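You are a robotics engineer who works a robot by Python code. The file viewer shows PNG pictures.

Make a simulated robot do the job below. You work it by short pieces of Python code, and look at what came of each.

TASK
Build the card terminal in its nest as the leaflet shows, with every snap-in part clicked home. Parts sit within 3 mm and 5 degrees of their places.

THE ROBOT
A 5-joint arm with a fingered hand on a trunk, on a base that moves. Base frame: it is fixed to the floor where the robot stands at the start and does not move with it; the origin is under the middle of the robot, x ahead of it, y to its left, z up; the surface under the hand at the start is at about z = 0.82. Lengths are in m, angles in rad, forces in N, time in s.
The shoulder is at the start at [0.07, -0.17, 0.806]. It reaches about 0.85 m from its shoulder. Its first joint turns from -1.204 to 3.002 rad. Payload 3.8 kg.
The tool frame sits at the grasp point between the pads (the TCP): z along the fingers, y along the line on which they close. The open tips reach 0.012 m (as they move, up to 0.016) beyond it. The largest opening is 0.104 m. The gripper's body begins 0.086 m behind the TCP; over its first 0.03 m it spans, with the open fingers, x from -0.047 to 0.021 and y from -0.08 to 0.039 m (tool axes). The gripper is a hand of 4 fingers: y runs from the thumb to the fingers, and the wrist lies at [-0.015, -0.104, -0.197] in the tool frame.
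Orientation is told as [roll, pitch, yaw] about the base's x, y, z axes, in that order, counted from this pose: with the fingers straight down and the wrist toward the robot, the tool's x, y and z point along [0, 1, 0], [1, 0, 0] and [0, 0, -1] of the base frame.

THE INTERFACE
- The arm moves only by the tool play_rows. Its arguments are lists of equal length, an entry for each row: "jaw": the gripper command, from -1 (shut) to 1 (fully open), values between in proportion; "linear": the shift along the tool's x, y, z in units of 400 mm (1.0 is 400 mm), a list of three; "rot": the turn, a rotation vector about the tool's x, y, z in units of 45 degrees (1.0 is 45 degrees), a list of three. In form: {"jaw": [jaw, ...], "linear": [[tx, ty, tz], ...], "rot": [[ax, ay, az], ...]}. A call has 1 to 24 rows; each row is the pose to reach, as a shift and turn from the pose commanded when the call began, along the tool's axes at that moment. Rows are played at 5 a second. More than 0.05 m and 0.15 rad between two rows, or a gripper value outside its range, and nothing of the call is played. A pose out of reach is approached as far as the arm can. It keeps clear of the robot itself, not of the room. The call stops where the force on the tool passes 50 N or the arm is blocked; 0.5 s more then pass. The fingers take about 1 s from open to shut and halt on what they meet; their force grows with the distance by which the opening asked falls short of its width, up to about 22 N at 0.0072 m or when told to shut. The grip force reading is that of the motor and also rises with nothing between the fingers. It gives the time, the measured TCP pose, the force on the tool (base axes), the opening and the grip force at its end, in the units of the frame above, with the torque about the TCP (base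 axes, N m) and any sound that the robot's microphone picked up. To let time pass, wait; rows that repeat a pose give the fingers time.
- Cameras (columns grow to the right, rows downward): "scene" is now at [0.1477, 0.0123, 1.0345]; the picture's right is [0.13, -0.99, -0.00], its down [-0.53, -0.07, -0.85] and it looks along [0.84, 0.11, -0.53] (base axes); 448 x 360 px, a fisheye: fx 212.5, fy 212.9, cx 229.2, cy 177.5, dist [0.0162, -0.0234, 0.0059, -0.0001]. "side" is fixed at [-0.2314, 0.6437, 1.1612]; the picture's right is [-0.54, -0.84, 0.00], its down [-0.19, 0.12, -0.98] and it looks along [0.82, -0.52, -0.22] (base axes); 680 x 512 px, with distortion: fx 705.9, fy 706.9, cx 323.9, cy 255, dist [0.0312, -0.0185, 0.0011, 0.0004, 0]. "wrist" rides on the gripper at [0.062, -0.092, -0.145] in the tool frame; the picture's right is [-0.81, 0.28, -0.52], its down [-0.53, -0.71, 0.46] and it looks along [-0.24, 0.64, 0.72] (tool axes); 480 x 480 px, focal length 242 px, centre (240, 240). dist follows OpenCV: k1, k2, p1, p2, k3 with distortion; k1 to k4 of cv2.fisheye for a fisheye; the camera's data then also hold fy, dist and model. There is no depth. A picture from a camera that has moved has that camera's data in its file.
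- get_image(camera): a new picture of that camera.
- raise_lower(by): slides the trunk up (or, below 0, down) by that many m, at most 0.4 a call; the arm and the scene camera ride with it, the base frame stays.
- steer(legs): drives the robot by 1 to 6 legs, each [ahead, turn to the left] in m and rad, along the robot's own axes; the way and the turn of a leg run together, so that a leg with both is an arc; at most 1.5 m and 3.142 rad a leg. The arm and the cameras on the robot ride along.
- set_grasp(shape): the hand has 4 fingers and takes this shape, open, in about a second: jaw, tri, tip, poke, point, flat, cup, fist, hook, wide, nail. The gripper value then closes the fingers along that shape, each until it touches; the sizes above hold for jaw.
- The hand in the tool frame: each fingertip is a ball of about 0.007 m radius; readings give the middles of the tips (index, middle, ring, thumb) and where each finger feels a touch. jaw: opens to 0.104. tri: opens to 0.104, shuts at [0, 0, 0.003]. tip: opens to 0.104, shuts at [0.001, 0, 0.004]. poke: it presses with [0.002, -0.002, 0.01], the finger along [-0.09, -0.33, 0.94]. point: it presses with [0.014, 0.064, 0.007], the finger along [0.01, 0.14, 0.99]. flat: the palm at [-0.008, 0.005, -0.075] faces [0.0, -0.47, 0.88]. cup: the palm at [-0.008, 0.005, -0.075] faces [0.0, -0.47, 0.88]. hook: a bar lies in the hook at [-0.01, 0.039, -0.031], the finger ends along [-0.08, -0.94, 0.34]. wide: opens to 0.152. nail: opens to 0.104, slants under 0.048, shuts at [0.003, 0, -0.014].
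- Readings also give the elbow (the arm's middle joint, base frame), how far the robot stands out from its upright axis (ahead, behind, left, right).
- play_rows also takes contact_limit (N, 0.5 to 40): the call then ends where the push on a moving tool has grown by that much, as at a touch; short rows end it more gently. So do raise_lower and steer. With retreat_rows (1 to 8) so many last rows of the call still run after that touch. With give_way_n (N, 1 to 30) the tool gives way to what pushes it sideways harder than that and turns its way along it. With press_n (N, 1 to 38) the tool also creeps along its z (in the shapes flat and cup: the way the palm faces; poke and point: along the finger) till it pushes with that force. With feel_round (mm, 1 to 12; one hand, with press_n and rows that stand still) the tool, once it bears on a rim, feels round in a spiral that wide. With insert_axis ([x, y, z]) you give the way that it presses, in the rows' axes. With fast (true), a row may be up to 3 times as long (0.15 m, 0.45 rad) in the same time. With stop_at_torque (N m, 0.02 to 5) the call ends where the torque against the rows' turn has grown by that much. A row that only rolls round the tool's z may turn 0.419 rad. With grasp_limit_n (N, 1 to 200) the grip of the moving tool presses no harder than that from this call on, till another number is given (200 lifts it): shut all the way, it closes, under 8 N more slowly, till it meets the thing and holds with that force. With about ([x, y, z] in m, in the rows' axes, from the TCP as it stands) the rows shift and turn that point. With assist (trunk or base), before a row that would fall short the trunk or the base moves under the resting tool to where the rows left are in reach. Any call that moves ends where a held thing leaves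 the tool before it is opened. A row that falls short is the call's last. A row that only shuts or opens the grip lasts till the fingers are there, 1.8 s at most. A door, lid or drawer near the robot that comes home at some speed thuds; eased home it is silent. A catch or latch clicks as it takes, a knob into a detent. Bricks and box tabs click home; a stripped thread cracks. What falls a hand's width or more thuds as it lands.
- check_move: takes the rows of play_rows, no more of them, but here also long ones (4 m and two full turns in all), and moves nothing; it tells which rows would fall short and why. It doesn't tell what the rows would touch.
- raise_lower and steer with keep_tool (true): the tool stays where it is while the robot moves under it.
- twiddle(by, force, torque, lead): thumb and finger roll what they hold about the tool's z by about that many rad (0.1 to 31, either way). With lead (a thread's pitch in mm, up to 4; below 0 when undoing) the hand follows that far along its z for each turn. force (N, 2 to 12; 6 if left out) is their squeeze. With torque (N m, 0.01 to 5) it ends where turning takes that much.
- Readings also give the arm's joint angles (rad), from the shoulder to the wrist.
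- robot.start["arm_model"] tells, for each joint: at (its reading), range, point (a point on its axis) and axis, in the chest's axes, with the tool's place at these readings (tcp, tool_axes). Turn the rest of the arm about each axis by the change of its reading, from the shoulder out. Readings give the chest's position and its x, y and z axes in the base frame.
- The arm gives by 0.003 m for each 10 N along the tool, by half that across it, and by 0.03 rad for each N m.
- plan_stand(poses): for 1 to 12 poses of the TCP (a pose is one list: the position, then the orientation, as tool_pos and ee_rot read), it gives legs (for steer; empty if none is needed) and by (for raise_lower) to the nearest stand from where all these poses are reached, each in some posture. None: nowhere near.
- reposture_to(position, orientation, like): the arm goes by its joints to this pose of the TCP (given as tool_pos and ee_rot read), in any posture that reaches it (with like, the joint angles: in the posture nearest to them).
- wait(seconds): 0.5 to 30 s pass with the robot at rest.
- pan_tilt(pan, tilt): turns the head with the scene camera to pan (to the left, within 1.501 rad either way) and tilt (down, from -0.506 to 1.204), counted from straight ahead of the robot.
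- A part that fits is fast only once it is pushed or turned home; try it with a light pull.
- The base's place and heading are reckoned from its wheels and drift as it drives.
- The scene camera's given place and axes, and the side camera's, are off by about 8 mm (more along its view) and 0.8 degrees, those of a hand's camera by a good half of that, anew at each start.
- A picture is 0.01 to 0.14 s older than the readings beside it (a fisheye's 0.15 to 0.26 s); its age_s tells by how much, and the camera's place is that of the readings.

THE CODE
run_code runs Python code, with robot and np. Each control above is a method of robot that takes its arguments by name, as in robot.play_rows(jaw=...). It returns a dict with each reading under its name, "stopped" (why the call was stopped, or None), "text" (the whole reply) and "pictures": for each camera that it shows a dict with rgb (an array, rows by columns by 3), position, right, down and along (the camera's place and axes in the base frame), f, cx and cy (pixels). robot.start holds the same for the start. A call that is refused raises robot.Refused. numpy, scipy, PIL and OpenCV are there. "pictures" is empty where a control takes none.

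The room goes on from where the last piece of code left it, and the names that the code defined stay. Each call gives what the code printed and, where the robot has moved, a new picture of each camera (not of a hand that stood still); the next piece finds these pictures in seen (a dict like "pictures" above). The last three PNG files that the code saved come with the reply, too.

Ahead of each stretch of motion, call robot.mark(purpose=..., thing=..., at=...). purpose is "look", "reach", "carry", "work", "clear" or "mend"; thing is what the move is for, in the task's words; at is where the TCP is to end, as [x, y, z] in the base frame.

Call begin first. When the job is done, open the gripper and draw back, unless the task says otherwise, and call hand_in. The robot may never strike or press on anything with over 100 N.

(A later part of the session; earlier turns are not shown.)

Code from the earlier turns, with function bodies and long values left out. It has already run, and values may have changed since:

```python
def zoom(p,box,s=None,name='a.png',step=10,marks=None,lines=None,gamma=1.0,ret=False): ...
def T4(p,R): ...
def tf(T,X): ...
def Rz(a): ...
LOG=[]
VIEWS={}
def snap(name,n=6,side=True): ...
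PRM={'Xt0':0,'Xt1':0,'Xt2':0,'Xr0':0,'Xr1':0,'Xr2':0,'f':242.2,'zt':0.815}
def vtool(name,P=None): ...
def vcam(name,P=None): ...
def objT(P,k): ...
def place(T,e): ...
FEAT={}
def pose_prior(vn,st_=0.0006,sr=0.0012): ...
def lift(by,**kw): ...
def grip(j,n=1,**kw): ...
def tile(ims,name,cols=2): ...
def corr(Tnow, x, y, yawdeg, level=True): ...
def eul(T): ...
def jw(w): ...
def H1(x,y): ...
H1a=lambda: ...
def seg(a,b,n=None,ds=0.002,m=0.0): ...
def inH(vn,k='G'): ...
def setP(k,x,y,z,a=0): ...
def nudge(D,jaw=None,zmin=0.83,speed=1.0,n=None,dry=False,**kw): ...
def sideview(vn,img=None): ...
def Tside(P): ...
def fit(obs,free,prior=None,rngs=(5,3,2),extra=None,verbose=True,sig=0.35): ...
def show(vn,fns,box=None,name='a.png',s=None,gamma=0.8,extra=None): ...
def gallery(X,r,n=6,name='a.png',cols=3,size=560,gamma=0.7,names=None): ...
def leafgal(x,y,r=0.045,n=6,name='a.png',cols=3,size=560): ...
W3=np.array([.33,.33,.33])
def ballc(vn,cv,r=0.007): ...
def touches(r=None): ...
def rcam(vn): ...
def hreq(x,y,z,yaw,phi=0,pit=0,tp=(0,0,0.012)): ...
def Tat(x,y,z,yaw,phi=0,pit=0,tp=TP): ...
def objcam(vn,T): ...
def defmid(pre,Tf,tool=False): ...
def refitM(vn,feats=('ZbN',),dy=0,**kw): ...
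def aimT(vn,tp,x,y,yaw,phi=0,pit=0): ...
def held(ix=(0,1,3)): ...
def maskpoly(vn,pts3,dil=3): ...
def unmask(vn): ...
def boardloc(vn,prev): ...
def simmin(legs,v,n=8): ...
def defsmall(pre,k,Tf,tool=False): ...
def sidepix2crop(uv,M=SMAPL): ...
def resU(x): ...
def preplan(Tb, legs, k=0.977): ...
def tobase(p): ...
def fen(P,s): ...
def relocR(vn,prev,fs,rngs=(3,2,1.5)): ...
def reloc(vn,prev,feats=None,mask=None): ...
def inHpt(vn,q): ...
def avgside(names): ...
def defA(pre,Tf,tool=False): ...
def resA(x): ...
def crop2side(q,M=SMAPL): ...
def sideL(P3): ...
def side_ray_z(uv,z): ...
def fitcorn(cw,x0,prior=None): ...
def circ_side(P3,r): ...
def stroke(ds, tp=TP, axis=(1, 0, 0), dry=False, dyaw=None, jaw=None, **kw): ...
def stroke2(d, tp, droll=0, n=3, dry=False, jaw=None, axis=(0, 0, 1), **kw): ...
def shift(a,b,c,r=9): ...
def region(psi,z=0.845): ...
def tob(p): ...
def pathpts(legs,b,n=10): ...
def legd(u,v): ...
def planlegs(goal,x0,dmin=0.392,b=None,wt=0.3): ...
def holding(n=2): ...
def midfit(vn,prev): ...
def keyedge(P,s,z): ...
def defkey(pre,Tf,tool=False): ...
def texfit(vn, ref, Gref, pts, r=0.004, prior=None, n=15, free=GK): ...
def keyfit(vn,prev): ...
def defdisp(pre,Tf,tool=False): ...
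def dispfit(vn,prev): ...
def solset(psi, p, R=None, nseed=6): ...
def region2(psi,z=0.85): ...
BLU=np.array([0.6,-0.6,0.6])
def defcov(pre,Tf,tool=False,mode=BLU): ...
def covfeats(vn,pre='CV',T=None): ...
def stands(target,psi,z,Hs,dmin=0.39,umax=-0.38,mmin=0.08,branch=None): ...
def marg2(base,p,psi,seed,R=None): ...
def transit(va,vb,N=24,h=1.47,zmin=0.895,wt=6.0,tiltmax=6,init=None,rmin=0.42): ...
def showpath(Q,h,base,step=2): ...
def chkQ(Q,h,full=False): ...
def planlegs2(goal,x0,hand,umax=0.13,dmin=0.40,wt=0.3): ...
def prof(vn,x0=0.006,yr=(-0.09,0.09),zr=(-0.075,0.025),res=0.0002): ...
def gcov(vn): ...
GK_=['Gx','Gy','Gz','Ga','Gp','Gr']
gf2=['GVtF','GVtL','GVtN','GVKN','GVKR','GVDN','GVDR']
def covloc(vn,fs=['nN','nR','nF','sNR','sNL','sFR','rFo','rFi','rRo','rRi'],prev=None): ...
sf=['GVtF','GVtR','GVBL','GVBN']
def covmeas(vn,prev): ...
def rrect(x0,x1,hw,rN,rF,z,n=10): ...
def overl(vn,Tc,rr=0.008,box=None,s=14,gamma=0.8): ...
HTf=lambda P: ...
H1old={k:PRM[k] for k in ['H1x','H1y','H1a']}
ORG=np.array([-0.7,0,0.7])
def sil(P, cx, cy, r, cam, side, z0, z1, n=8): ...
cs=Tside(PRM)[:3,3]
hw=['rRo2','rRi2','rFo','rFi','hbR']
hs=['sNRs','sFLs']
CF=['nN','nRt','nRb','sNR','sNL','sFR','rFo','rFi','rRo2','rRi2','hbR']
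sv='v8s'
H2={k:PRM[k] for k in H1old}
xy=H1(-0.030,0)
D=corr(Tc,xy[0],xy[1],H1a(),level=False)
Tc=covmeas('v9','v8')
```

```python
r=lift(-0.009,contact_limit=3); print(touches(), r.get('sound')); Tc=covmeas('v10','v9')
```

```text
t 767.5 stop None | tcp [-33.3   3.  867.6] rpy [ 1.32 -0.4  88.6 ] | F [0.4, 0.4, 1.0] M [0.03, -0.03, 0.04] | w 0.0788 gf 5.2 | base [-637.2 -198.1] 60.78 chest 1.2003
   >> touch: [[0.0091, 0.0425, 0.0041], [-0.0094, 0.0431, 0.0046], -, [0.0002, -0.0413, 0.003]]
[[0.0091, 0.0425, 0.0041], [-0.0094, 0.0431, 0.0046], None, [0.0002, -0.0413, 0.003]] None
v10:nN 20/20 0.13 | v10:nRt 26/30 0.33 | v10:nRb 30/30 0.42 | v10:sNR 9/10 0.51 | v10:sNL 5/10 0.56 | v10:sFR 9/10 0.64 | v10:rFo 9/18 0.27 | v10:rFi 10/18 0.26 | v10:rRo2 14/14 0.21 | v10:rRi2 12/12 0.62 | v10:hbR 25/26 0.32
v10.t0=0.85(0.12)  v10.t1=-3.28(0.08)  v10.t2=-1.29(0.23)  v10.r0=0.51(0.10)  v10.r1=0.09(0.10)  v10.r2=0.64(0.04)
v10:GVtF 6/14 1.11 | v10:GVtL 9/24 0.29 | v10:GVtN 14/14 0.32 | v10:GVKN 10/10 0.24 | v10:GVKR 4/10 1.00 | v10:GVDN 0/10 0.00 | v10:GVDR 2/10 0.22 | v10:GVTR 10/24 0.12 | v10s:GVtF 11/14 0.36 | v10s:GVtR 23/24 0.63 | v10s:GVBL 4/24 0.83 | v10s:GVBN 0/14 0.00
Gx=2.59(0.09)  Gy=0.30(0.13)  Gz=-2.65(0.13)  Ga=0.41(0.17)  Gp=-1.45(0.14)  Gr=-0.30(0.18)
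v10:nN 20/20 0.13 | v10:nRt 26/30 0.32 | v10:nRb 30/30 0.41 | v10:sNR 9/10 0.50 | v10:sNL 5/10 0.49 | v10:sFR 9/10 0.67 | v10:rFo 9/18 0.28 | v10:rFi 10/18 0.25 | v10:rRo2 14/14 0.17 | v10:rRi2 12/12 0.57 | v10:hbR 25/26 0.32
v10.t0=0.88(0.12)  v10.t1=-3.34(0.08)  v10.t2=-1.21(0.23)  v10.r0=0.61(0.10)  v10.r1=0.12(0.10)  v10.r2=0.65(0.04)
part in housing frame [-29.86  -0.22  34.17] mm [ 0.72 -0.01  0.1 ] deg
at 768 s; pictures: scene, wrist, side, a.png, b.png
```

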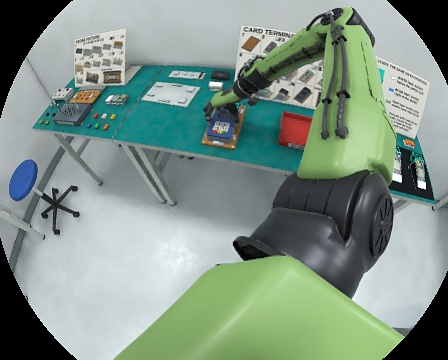

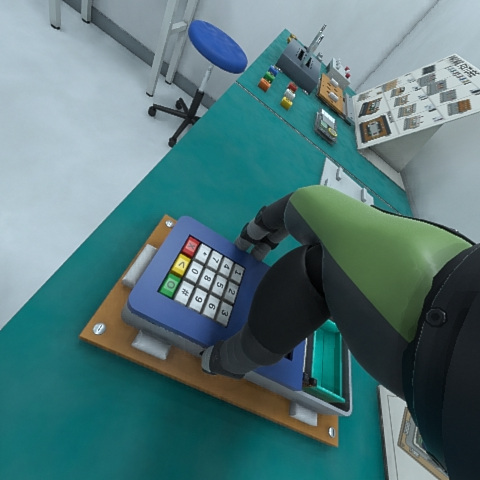

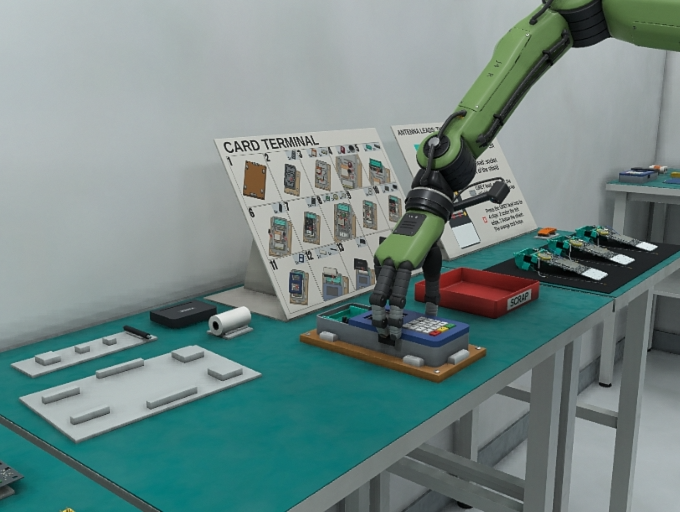

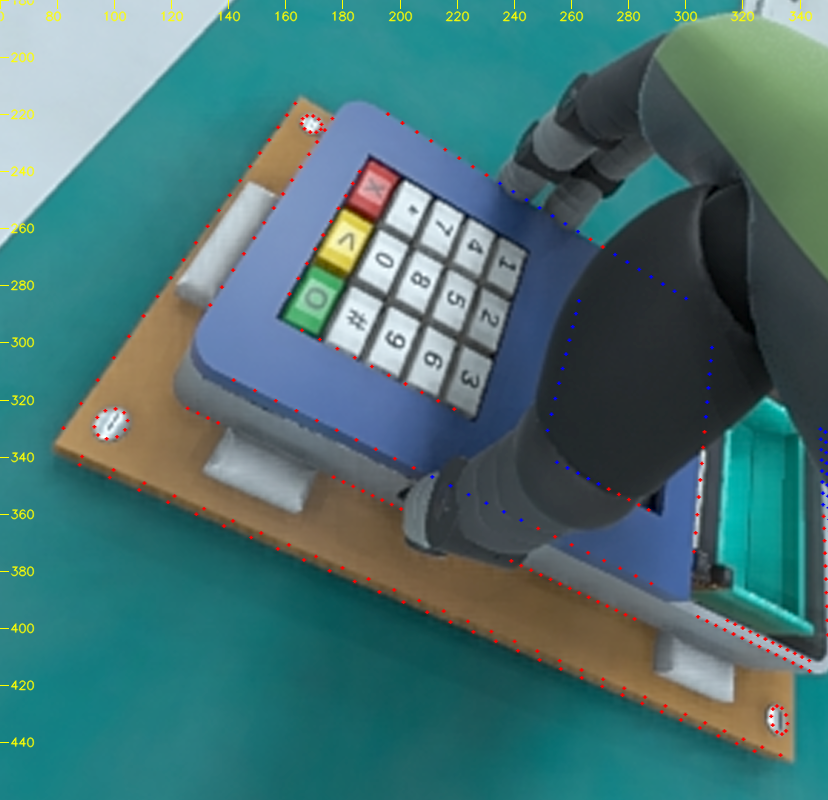

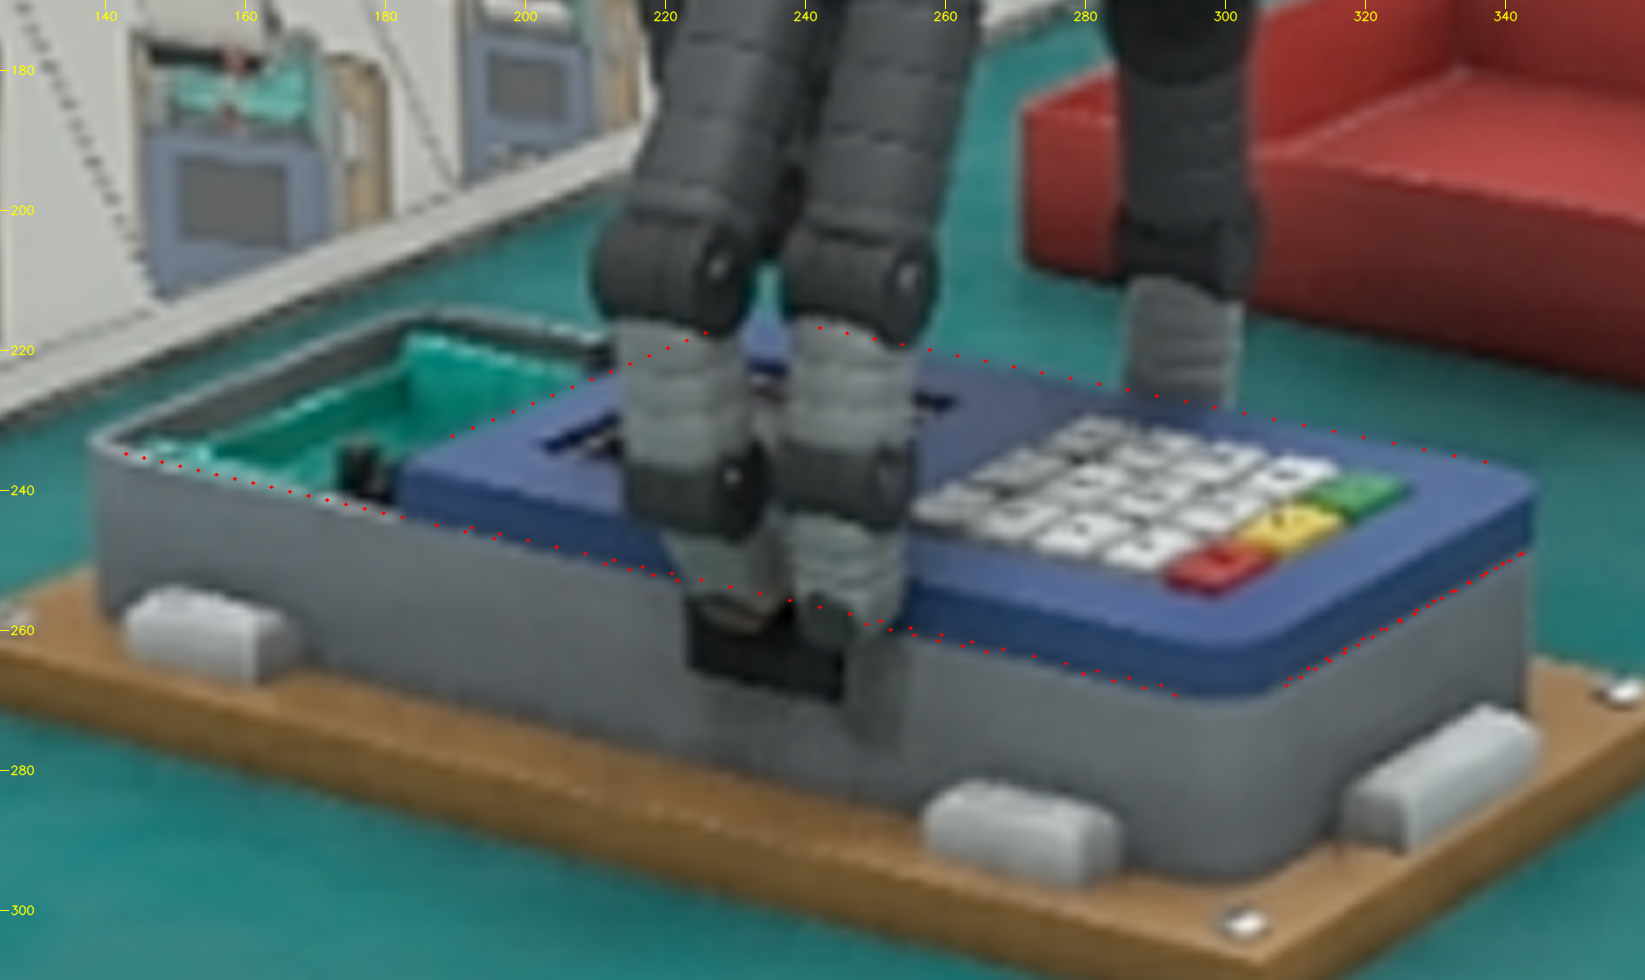

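```python
leafgal(0.05,0.05,name='a.png'); leafgal(0.13,0.05,name='b.png'); leafgal(0.21,0.05,name='c.png')
```

```text
(0.193, 'e5', array([378., 454.]), array([ 221.,  -72., -156.]))
(0.2, 'r15', array([412., 459.]), array([ 254.,   70., -153.]))
(0.203, 'g2', array([211., 134.]), array([ 191.,   16., -112.]))
(0.203, 'r14', array([405., 457.]), array([ 253.,   70., -157.]))
(0.205, 'r17', array([402., 460.]), array([ 255.,   70., -162.]))
(0.219, 'r13', array([387., 453.]), array([ 257.,   75., -176.]))
(0.165, 'c4', array([56., 68.]), array([ 152.,  129., -130.]))
(0.165, 'c5', array([58., 60.]), array([ 159.,  130., -122.]))
(0.165, 'c6', array([68., 54.]), array([ 161.,  130., -118.]))
(0.166, 'c7', array([68., 57.]), array([ 161.,  131., -120.]))
(0.179, 'c3', array([57., 94.]), array([ 151.,  128., -149.]))
(0.198, 'c8', array([ 63., 113.]), array([ 161.,  132., -166.]))
(0.155, 'b3', array([353., 396.]), array([ 158.,   -1., -120.]))
(0.155, 'b4', array([351., 396.]), array([ 157.,   -1., -121.]))
(0.177, 'b2', array([316., 395.]), array([ 158.,   -0., -150.]))
(0.177, 'b5', array([317., 395.]), array([ 158.,   -0., -151.]))
(0.182, 'c5', array([161., 137.]), array([ 159.,   50., -122.]))
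(0.182, 'c6', array([169., 132.]), array([ 161.,   50., -118.]))
at 768 s; pictures: a.png, b.png, c.png
```

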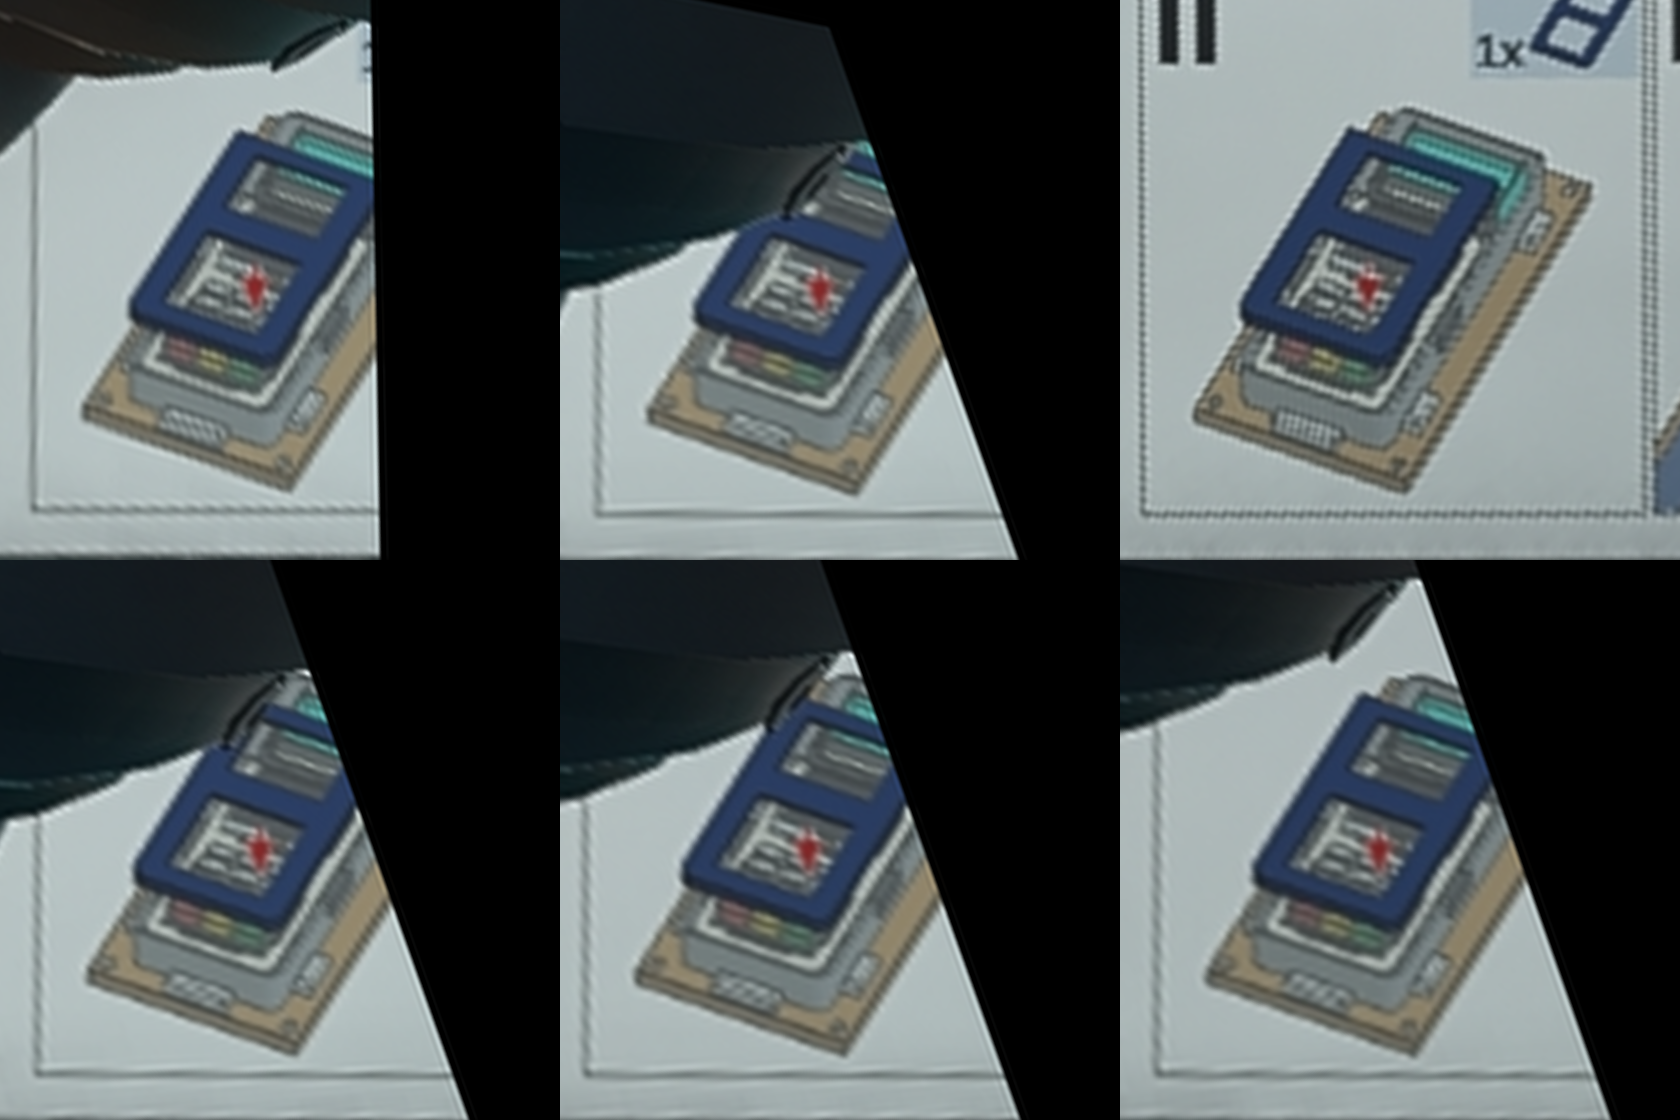

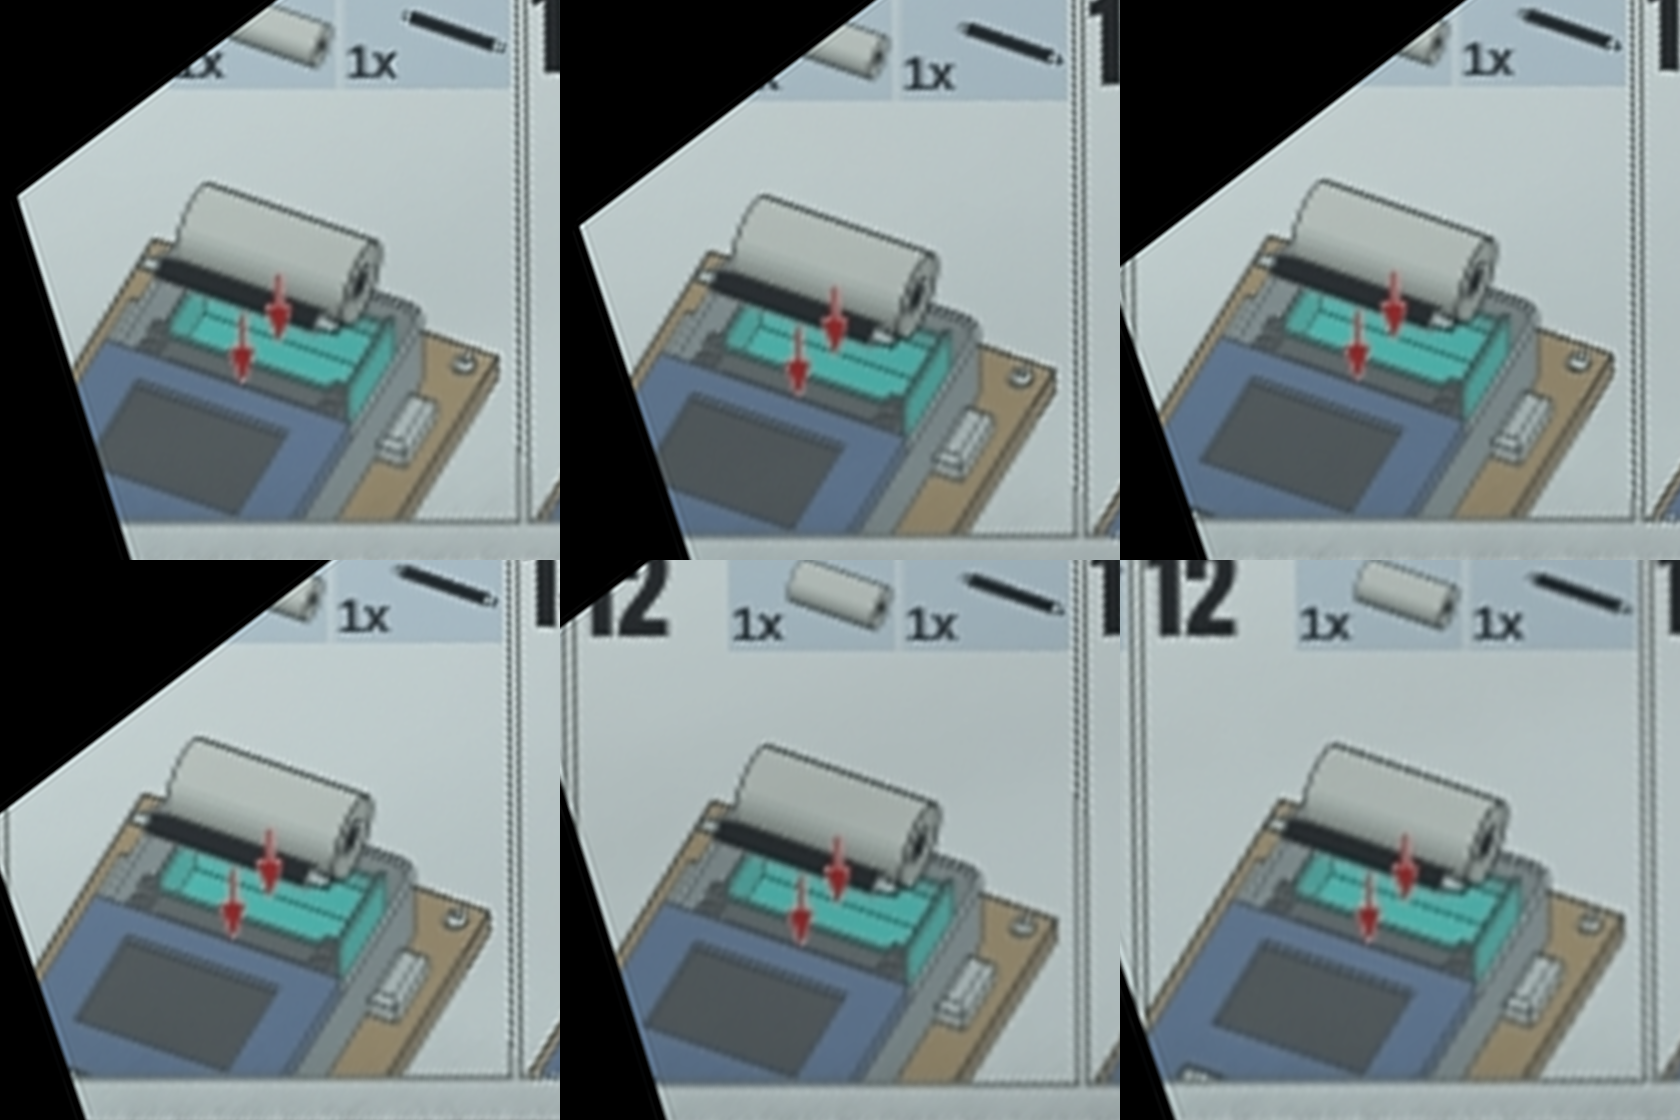

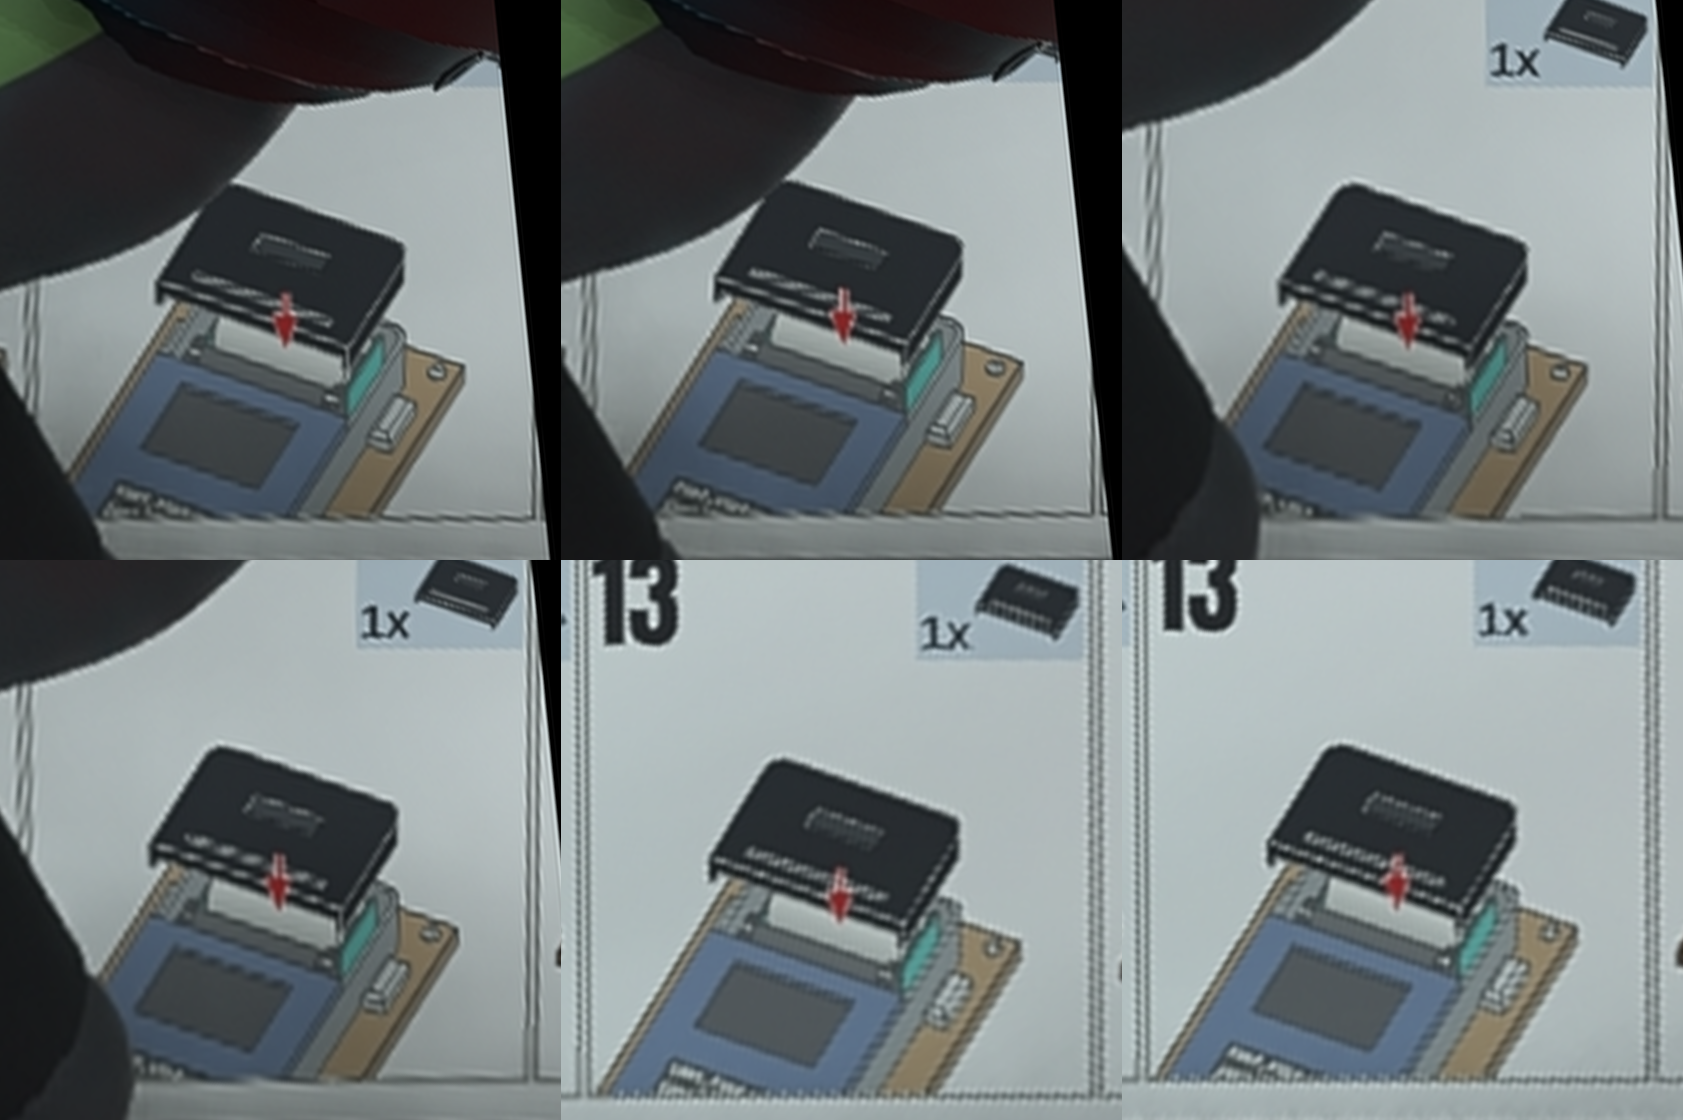

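```python
robot.mark(purpose='work',thing='top cover',at=tobase((-0.0195,0.0,0.875)))
r=grip(jw(0.091),1); r=lift(0.020)
T=vtool('v10'); print(eul(T))
xy=H1(-0.0195,0.0); D=T4([xy[0]-T[0,3],xy[1]-T[1,3],0],np.eye(3)); print(nudge(D,dry=True))
r=nudge(D,jaw=-1,n=5,grasp_limit_n=14); print(r['fingertips'])
snap('v11')
for k in 'xyzapr': PRM['C1'+k]=0
setP('C1',*H1(-0.030,0),0.8295+0.034,H1a())
defcov('C1',lambda P: objT(P,'C1'))
for s in 'FLNR':
    for w in 'kd':
        F=FEAT['C1'+w+s]; FEAT['C1'+w.upper()+s]=(F[0],-np.array(BLU),8)
relocR('v11','v10',CF)
c1f=['C1tF','C1tL','C1tN','C1TR','C1KN','C1KR','C1DN','C1DR','C1KL','C1KF']
show('v11',c1f+CF,box=(60,180,360,460),name='a.png'); print(eul(vtool('v11')))
```

```text
t 768.8 stop None | tcp [-33.7   3.1 867.5] rpy [ 1.32 -0.4  88.48] | F [0.0, 0.0, -1.0] M [0.0, 0.0, -0.01] | w 0.0931 gf 0.1 | base [-637.3 -197.9] 60.77 chest 1.2003
   >> mean force: [0.42, 0.33, 0.21]
   >> joints allow a turn about the tool's z of: [0.0, 0.0]
   tips [[0.0089, 0.0517, 0.0043], [-0.0088, 0.0532, 0.0041], [-0.0261, -0.0067, -0.0559], [0.0, -0.0543, 0.0034]]
t 769.8 stop None | tcp [-33.4   4.6 885.6] rpy [ 1.43 -0.46 88.48] | F [0.5, -0.4, 0.5] M [-0.01, 0.0, 0.0] | w 0.0935 gf 0.0 | base [-637.4 -197.7] 60.76 chest 1.2191
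[-32.4   -0.31 866.35] mm [178.99  -1.44 179.27] deg
nudge mm [12.89  0.45  8.22] chest off 3.6
0.008216938987062994
nudge mm [12.89  0.45  8.22] chest off 3.6
t 771.2 stop None | tcp [-20.3   5.  894.7] rpy [ 1.43 -0.4  88.48] | F [0.0, 0.2, 0.1] M [0.01, -0.02, -0.02] | w 0.0417 gf 0.0 | base [-637.4 -197.6] 60.75 chest 1.2214
   >> joints allow a turn about the tool's z of: [0.0, 0.0]
[[0.0089, 0.0248, 0.005], [-0.0092, 0.0253, 0.0042], [-0.026, -0.0077, -0.0547], [0.0, -0.0304, 0.0027]]
v11:nN 20/20 0.20 | v11:nRt 16/30 0.57 | v11:nRb 30/30 0.26 | v11:sNR 9/10 0.26 | v11:sNL 10/10 0.72 | v11:sFR 10/10 0.65 | v11:rFo 18/18 0.33 | v11:rFi 18/18 0.26 | v11:rRo2 14/14 0.09 | v11:rRi2 12/12 0.44 | v11:hbR 26/26 0.19
v11.t0=0.43(0.18)  v11.t1=-5.35(0.11)  v11.t2=-0.01(0.20)  v11.r0=0.62(0.10)  v11.r1=0.12(0.11)  v11.r2=0.80(0.04)
[-19.9   -0.32 894.64] mm [178.98  -1.57 179.31] deg
at 772 s; pictures: scene, wrist, side, a.png
```

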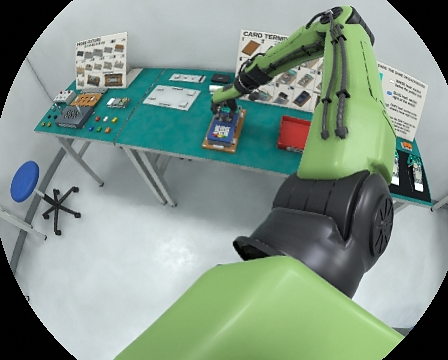

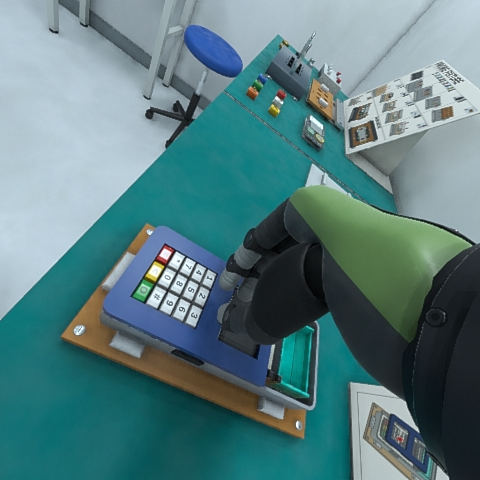

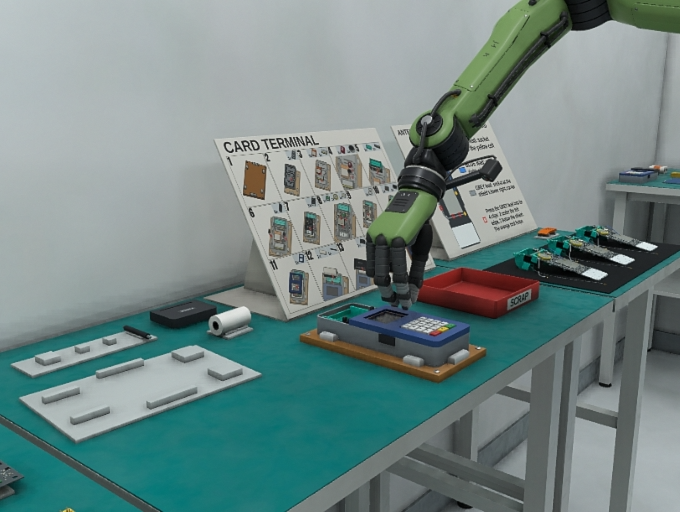

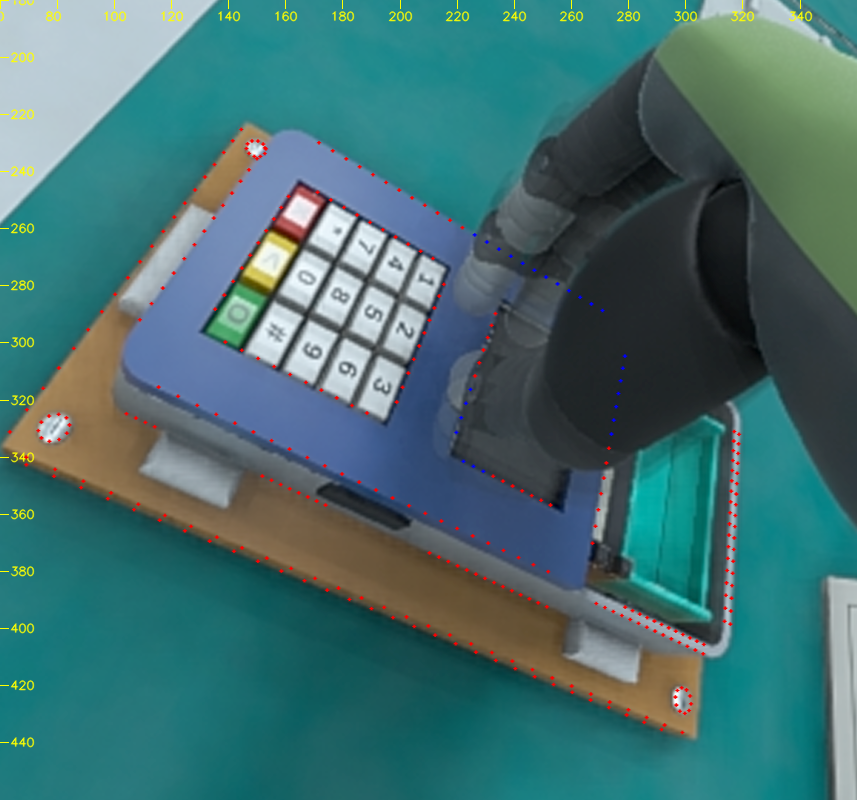

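```python
snap('v12'); im=zoom(VIEWS['v12'],(160,220,320,380),s=4,name=None,ret=True)
r=lift(-0.026,contact_limit=18); print(touches(), r['fingertips'])
snap('v13'); tile([im,zoom(VIEWS['v13'],(160,220,320,380),s=4,name=None,ret=True)],'a.png')
```

```text
t 774.5 stop None | tcp [-20.9   5.8 875.9] rpy [ 1.38 -0.63 88.48] | F [-1.1, 0.0, 14.1] M [-0.06, 0.18, -0.02] | w 0.0001 gf 13.9 | base [-637.7 -197.4] 60.73 chest 1.1954
   >> touch: [[0.0092, 0.0003, 0.0072], -, -, -]
[[0.0092, 0.0003, 0.0072], None, None, None] [[0.0074, 0.0005, 0.0025], [-0.0082, 0.0006, 0.0035], [-0.0248, -0.0045, -0.0652], [0.0, -0.0053, 0.0016]]
at 775 s; pictures: scene, wrist, side, a.png
```

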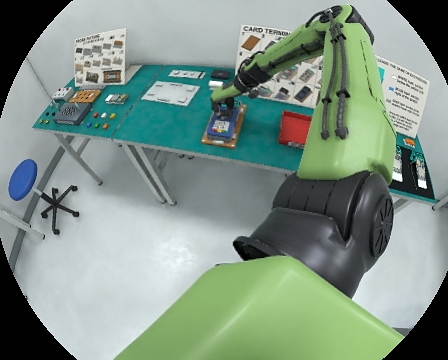

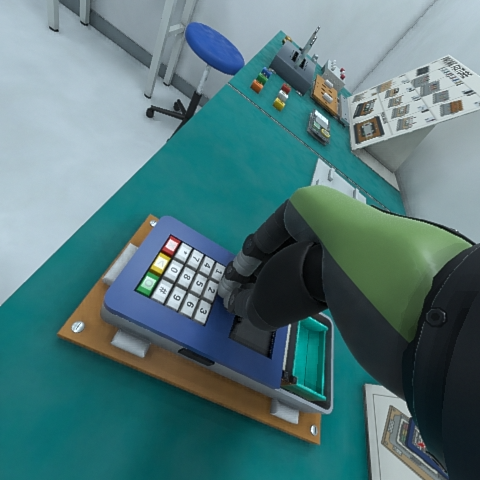

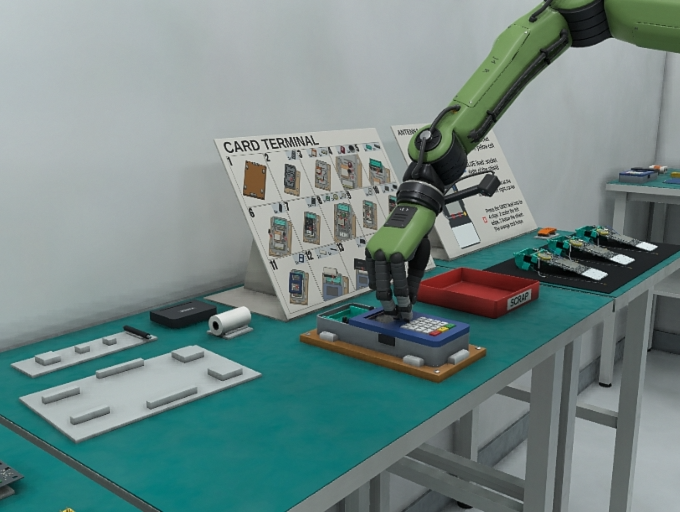

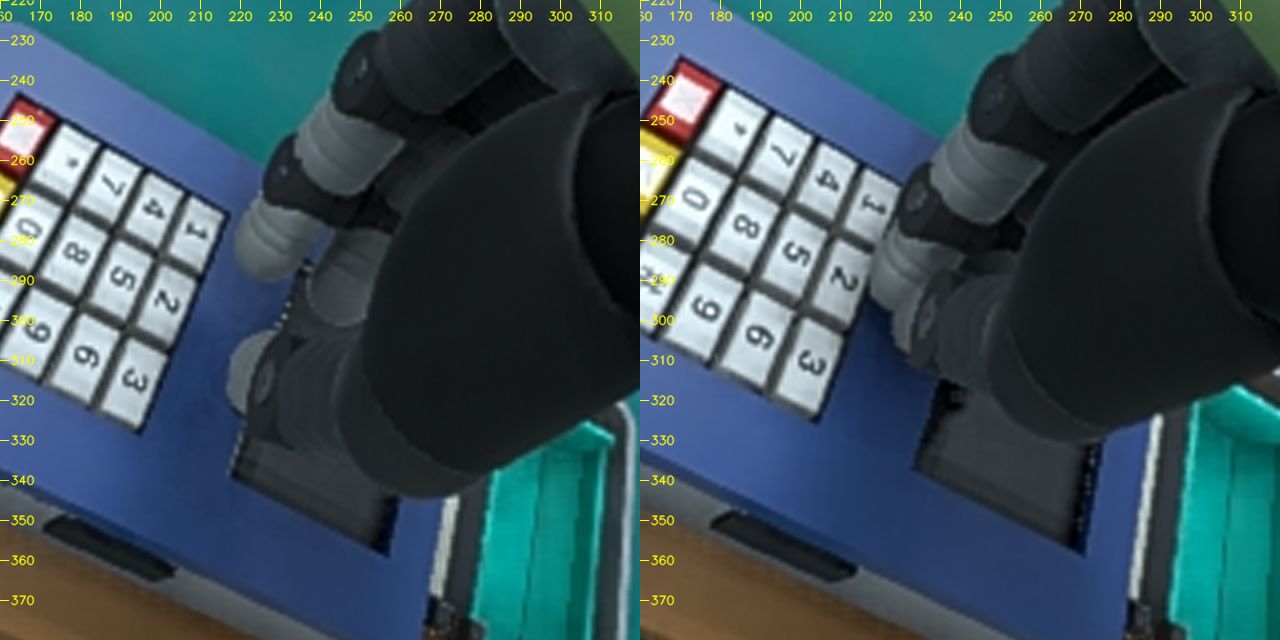

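```python
r=lift(-0.005,contact_limit=11); print(touches(), r['fingertips']); print([l for l in r['text'].split('\n') if 'sound' in l or 'snap' in l or 'click' in l])
```

```text
t 775.9 stop the force on the tool changed by as much as was asked; the commanded pose is now the measured one | tcp [-17.9   8.8 875.3] rpy [ 1.55 -0.46 88.66] | F [0.8, -0.3, 5.5] M [-0.03, -0.01, 0.0] | w 0.0001 gf 14.2 | base [-637.9 -197.3] 60.72 chest 1.1935
   >> heard: snap
   >> stopped: the force on the tool changed by as much as was asked; the commanded pose is now the measured one
[None, None, None, None] [[0.0084, 0.0023, 0.0022], [-0.0082, 0.0006, 0.0035], [-0.0248, -0.0045, -0.0652], [0.0, -0.0045, 0.0027]]
['heard: snap']
at 776 s; pictures: scene, wrist, side
```

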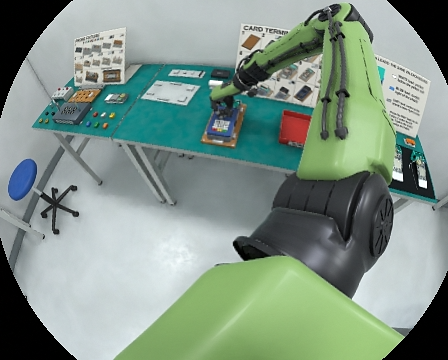

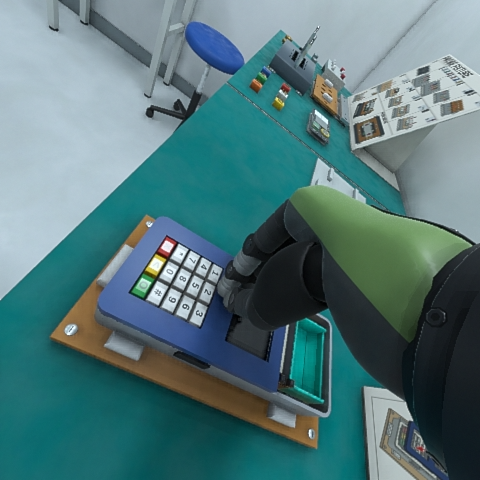

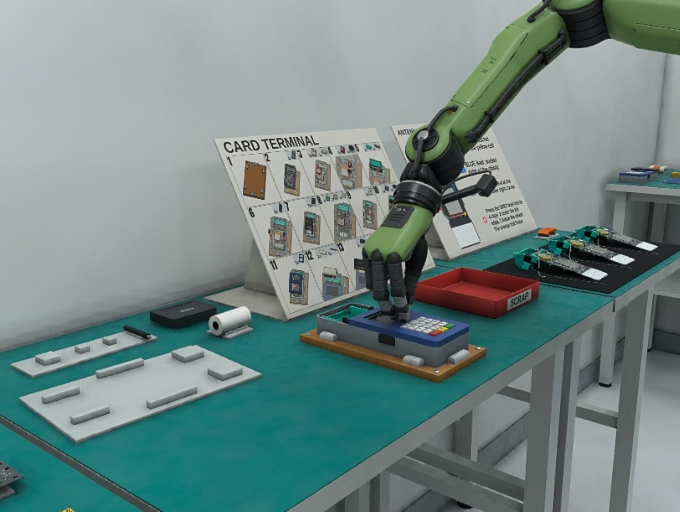

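```python
for i,(k,r_) in enumerate(LOG):
    hs_=[l for l in r_['text'].split('\n') if l.startswith('heard')]
    if hs_: print(i,r_['time'],k,hs_,r_['ft_force'])
gallery(np.array([0.303,0.188,0.83]),0.05,n=9,name='a.png')
gallery(np.array([0.212,0.095,0.838]),0.05,n=6,name='b.png')
gallery(np.array([0.305,0.099,0.83]),0.06,n=6,name='c.png')
```

```text
34 81.1 trunk ['heard: snap'] [1.2, -1.3, 4.2]
65 148.5 trunk ['heard: snap'] [-2.7, -1.3, 22.0]
76 168.8 rows ['heard: thud'] [-0.6, 0.5, 0.1]
92 198.8 trunk ['heard: snap'] [-1.2, -1.8, 8.0]
119 245.8 trunk ['heard: snap'] [-0.5, 0.0, 3.5]
133 269.8 trunk ['heard: snap'] [0.8, 0.7, 0.3]
157 311.6 trunk ['heard: snap'] [-0.1, -0.1, 2.3]
216 393.8 rows ['heard: thud'] [-0.3, 0.7, -0.4]
288 526.9 trunk ['heard: snap'] [1.0, -1.0, 4.3]
290 529.5 trunk ['heard: pop'] [0.5, 0.9, 0.3]
292 534.6 trunk ['heard: snap'] [-0.6, 0.2, 2.8]
322 576.4 trunk ['heard: snap'] [-0.5, -3.7, 6.6]
349 615.0 trunk ['heard: snap'] [0.3, 1.2, 0.5]
380 668.6 trunk ['heard: snap'] [-1.1, -1.5, -1.7]
439 775.9 trunk ['heard: snap'] [0.8, -0.3, 5.5]
(0.161, 'o3', array([271., 407.]), array([ 107.,  -54., -156.]))
(0.162, 'r5', array([209., 356.]), array([  63.,   53., -162.]))
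(0.163, 'o4', array([270., 403.]), array([ 108.,  -52., -157.]))
(0.163, 'r3', array([214., 349.]), array([  64.,   56., -159.]))
(0.163, 'r4', array([213., 349.]), array([  64.,   56., -159.]))
(0.163, 'r6', array([208., 357.]), array([  63.,   56., -161.]))
(0.165, 'r11', array([209., 356.]), array([  61.,   54., -166.]))
(0.166, 'r7', array([210., 351.]), array([  61.,   62., -162.]))
(0.166, 'r8', array([211., 356.]), array([  64.,   61., -163.]))
(0.193, 'e2', array([366., 398.]), array([ 197.,   60., -145.]))
(0.193, 'e3', array([366., 398.]), array([ 197.,   60., -145.]))
(0.193, 'g2', array([62., 46.]), array([ 201.,  149., -136.]))
(0.208, 'e1', array([344., 397.]), array([ 197.,   61., -165.]))
(0.225, 'g1', array([64., 94.]), array([ 197.,  150., -184.]))
(0.259, 'c9', array([45., 99.]), array([ 217.,  189., -225.]))
(0.24, 'e1', array([403., 425.]), array([ 290.,   65., -173.]))
(0.26, 'g2', array([123.,  37.]), array([ 294.,  153., -144.]))
(0.29, 'g1', array([119.,  73.]), array([ 290.,  154., -192.]))
(0.296, 'e4', array([340., 420.]), array([ 291.,   64., -251.]))
(0.325, 'c9', array([98., 81.]), array([ 310.,  193., -233.]))
(0.338, 'g3', array([107., 122.]), array([ 294.,  154., -256.]))
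at 776 s; pictures: a.png, b.png, c.png
```

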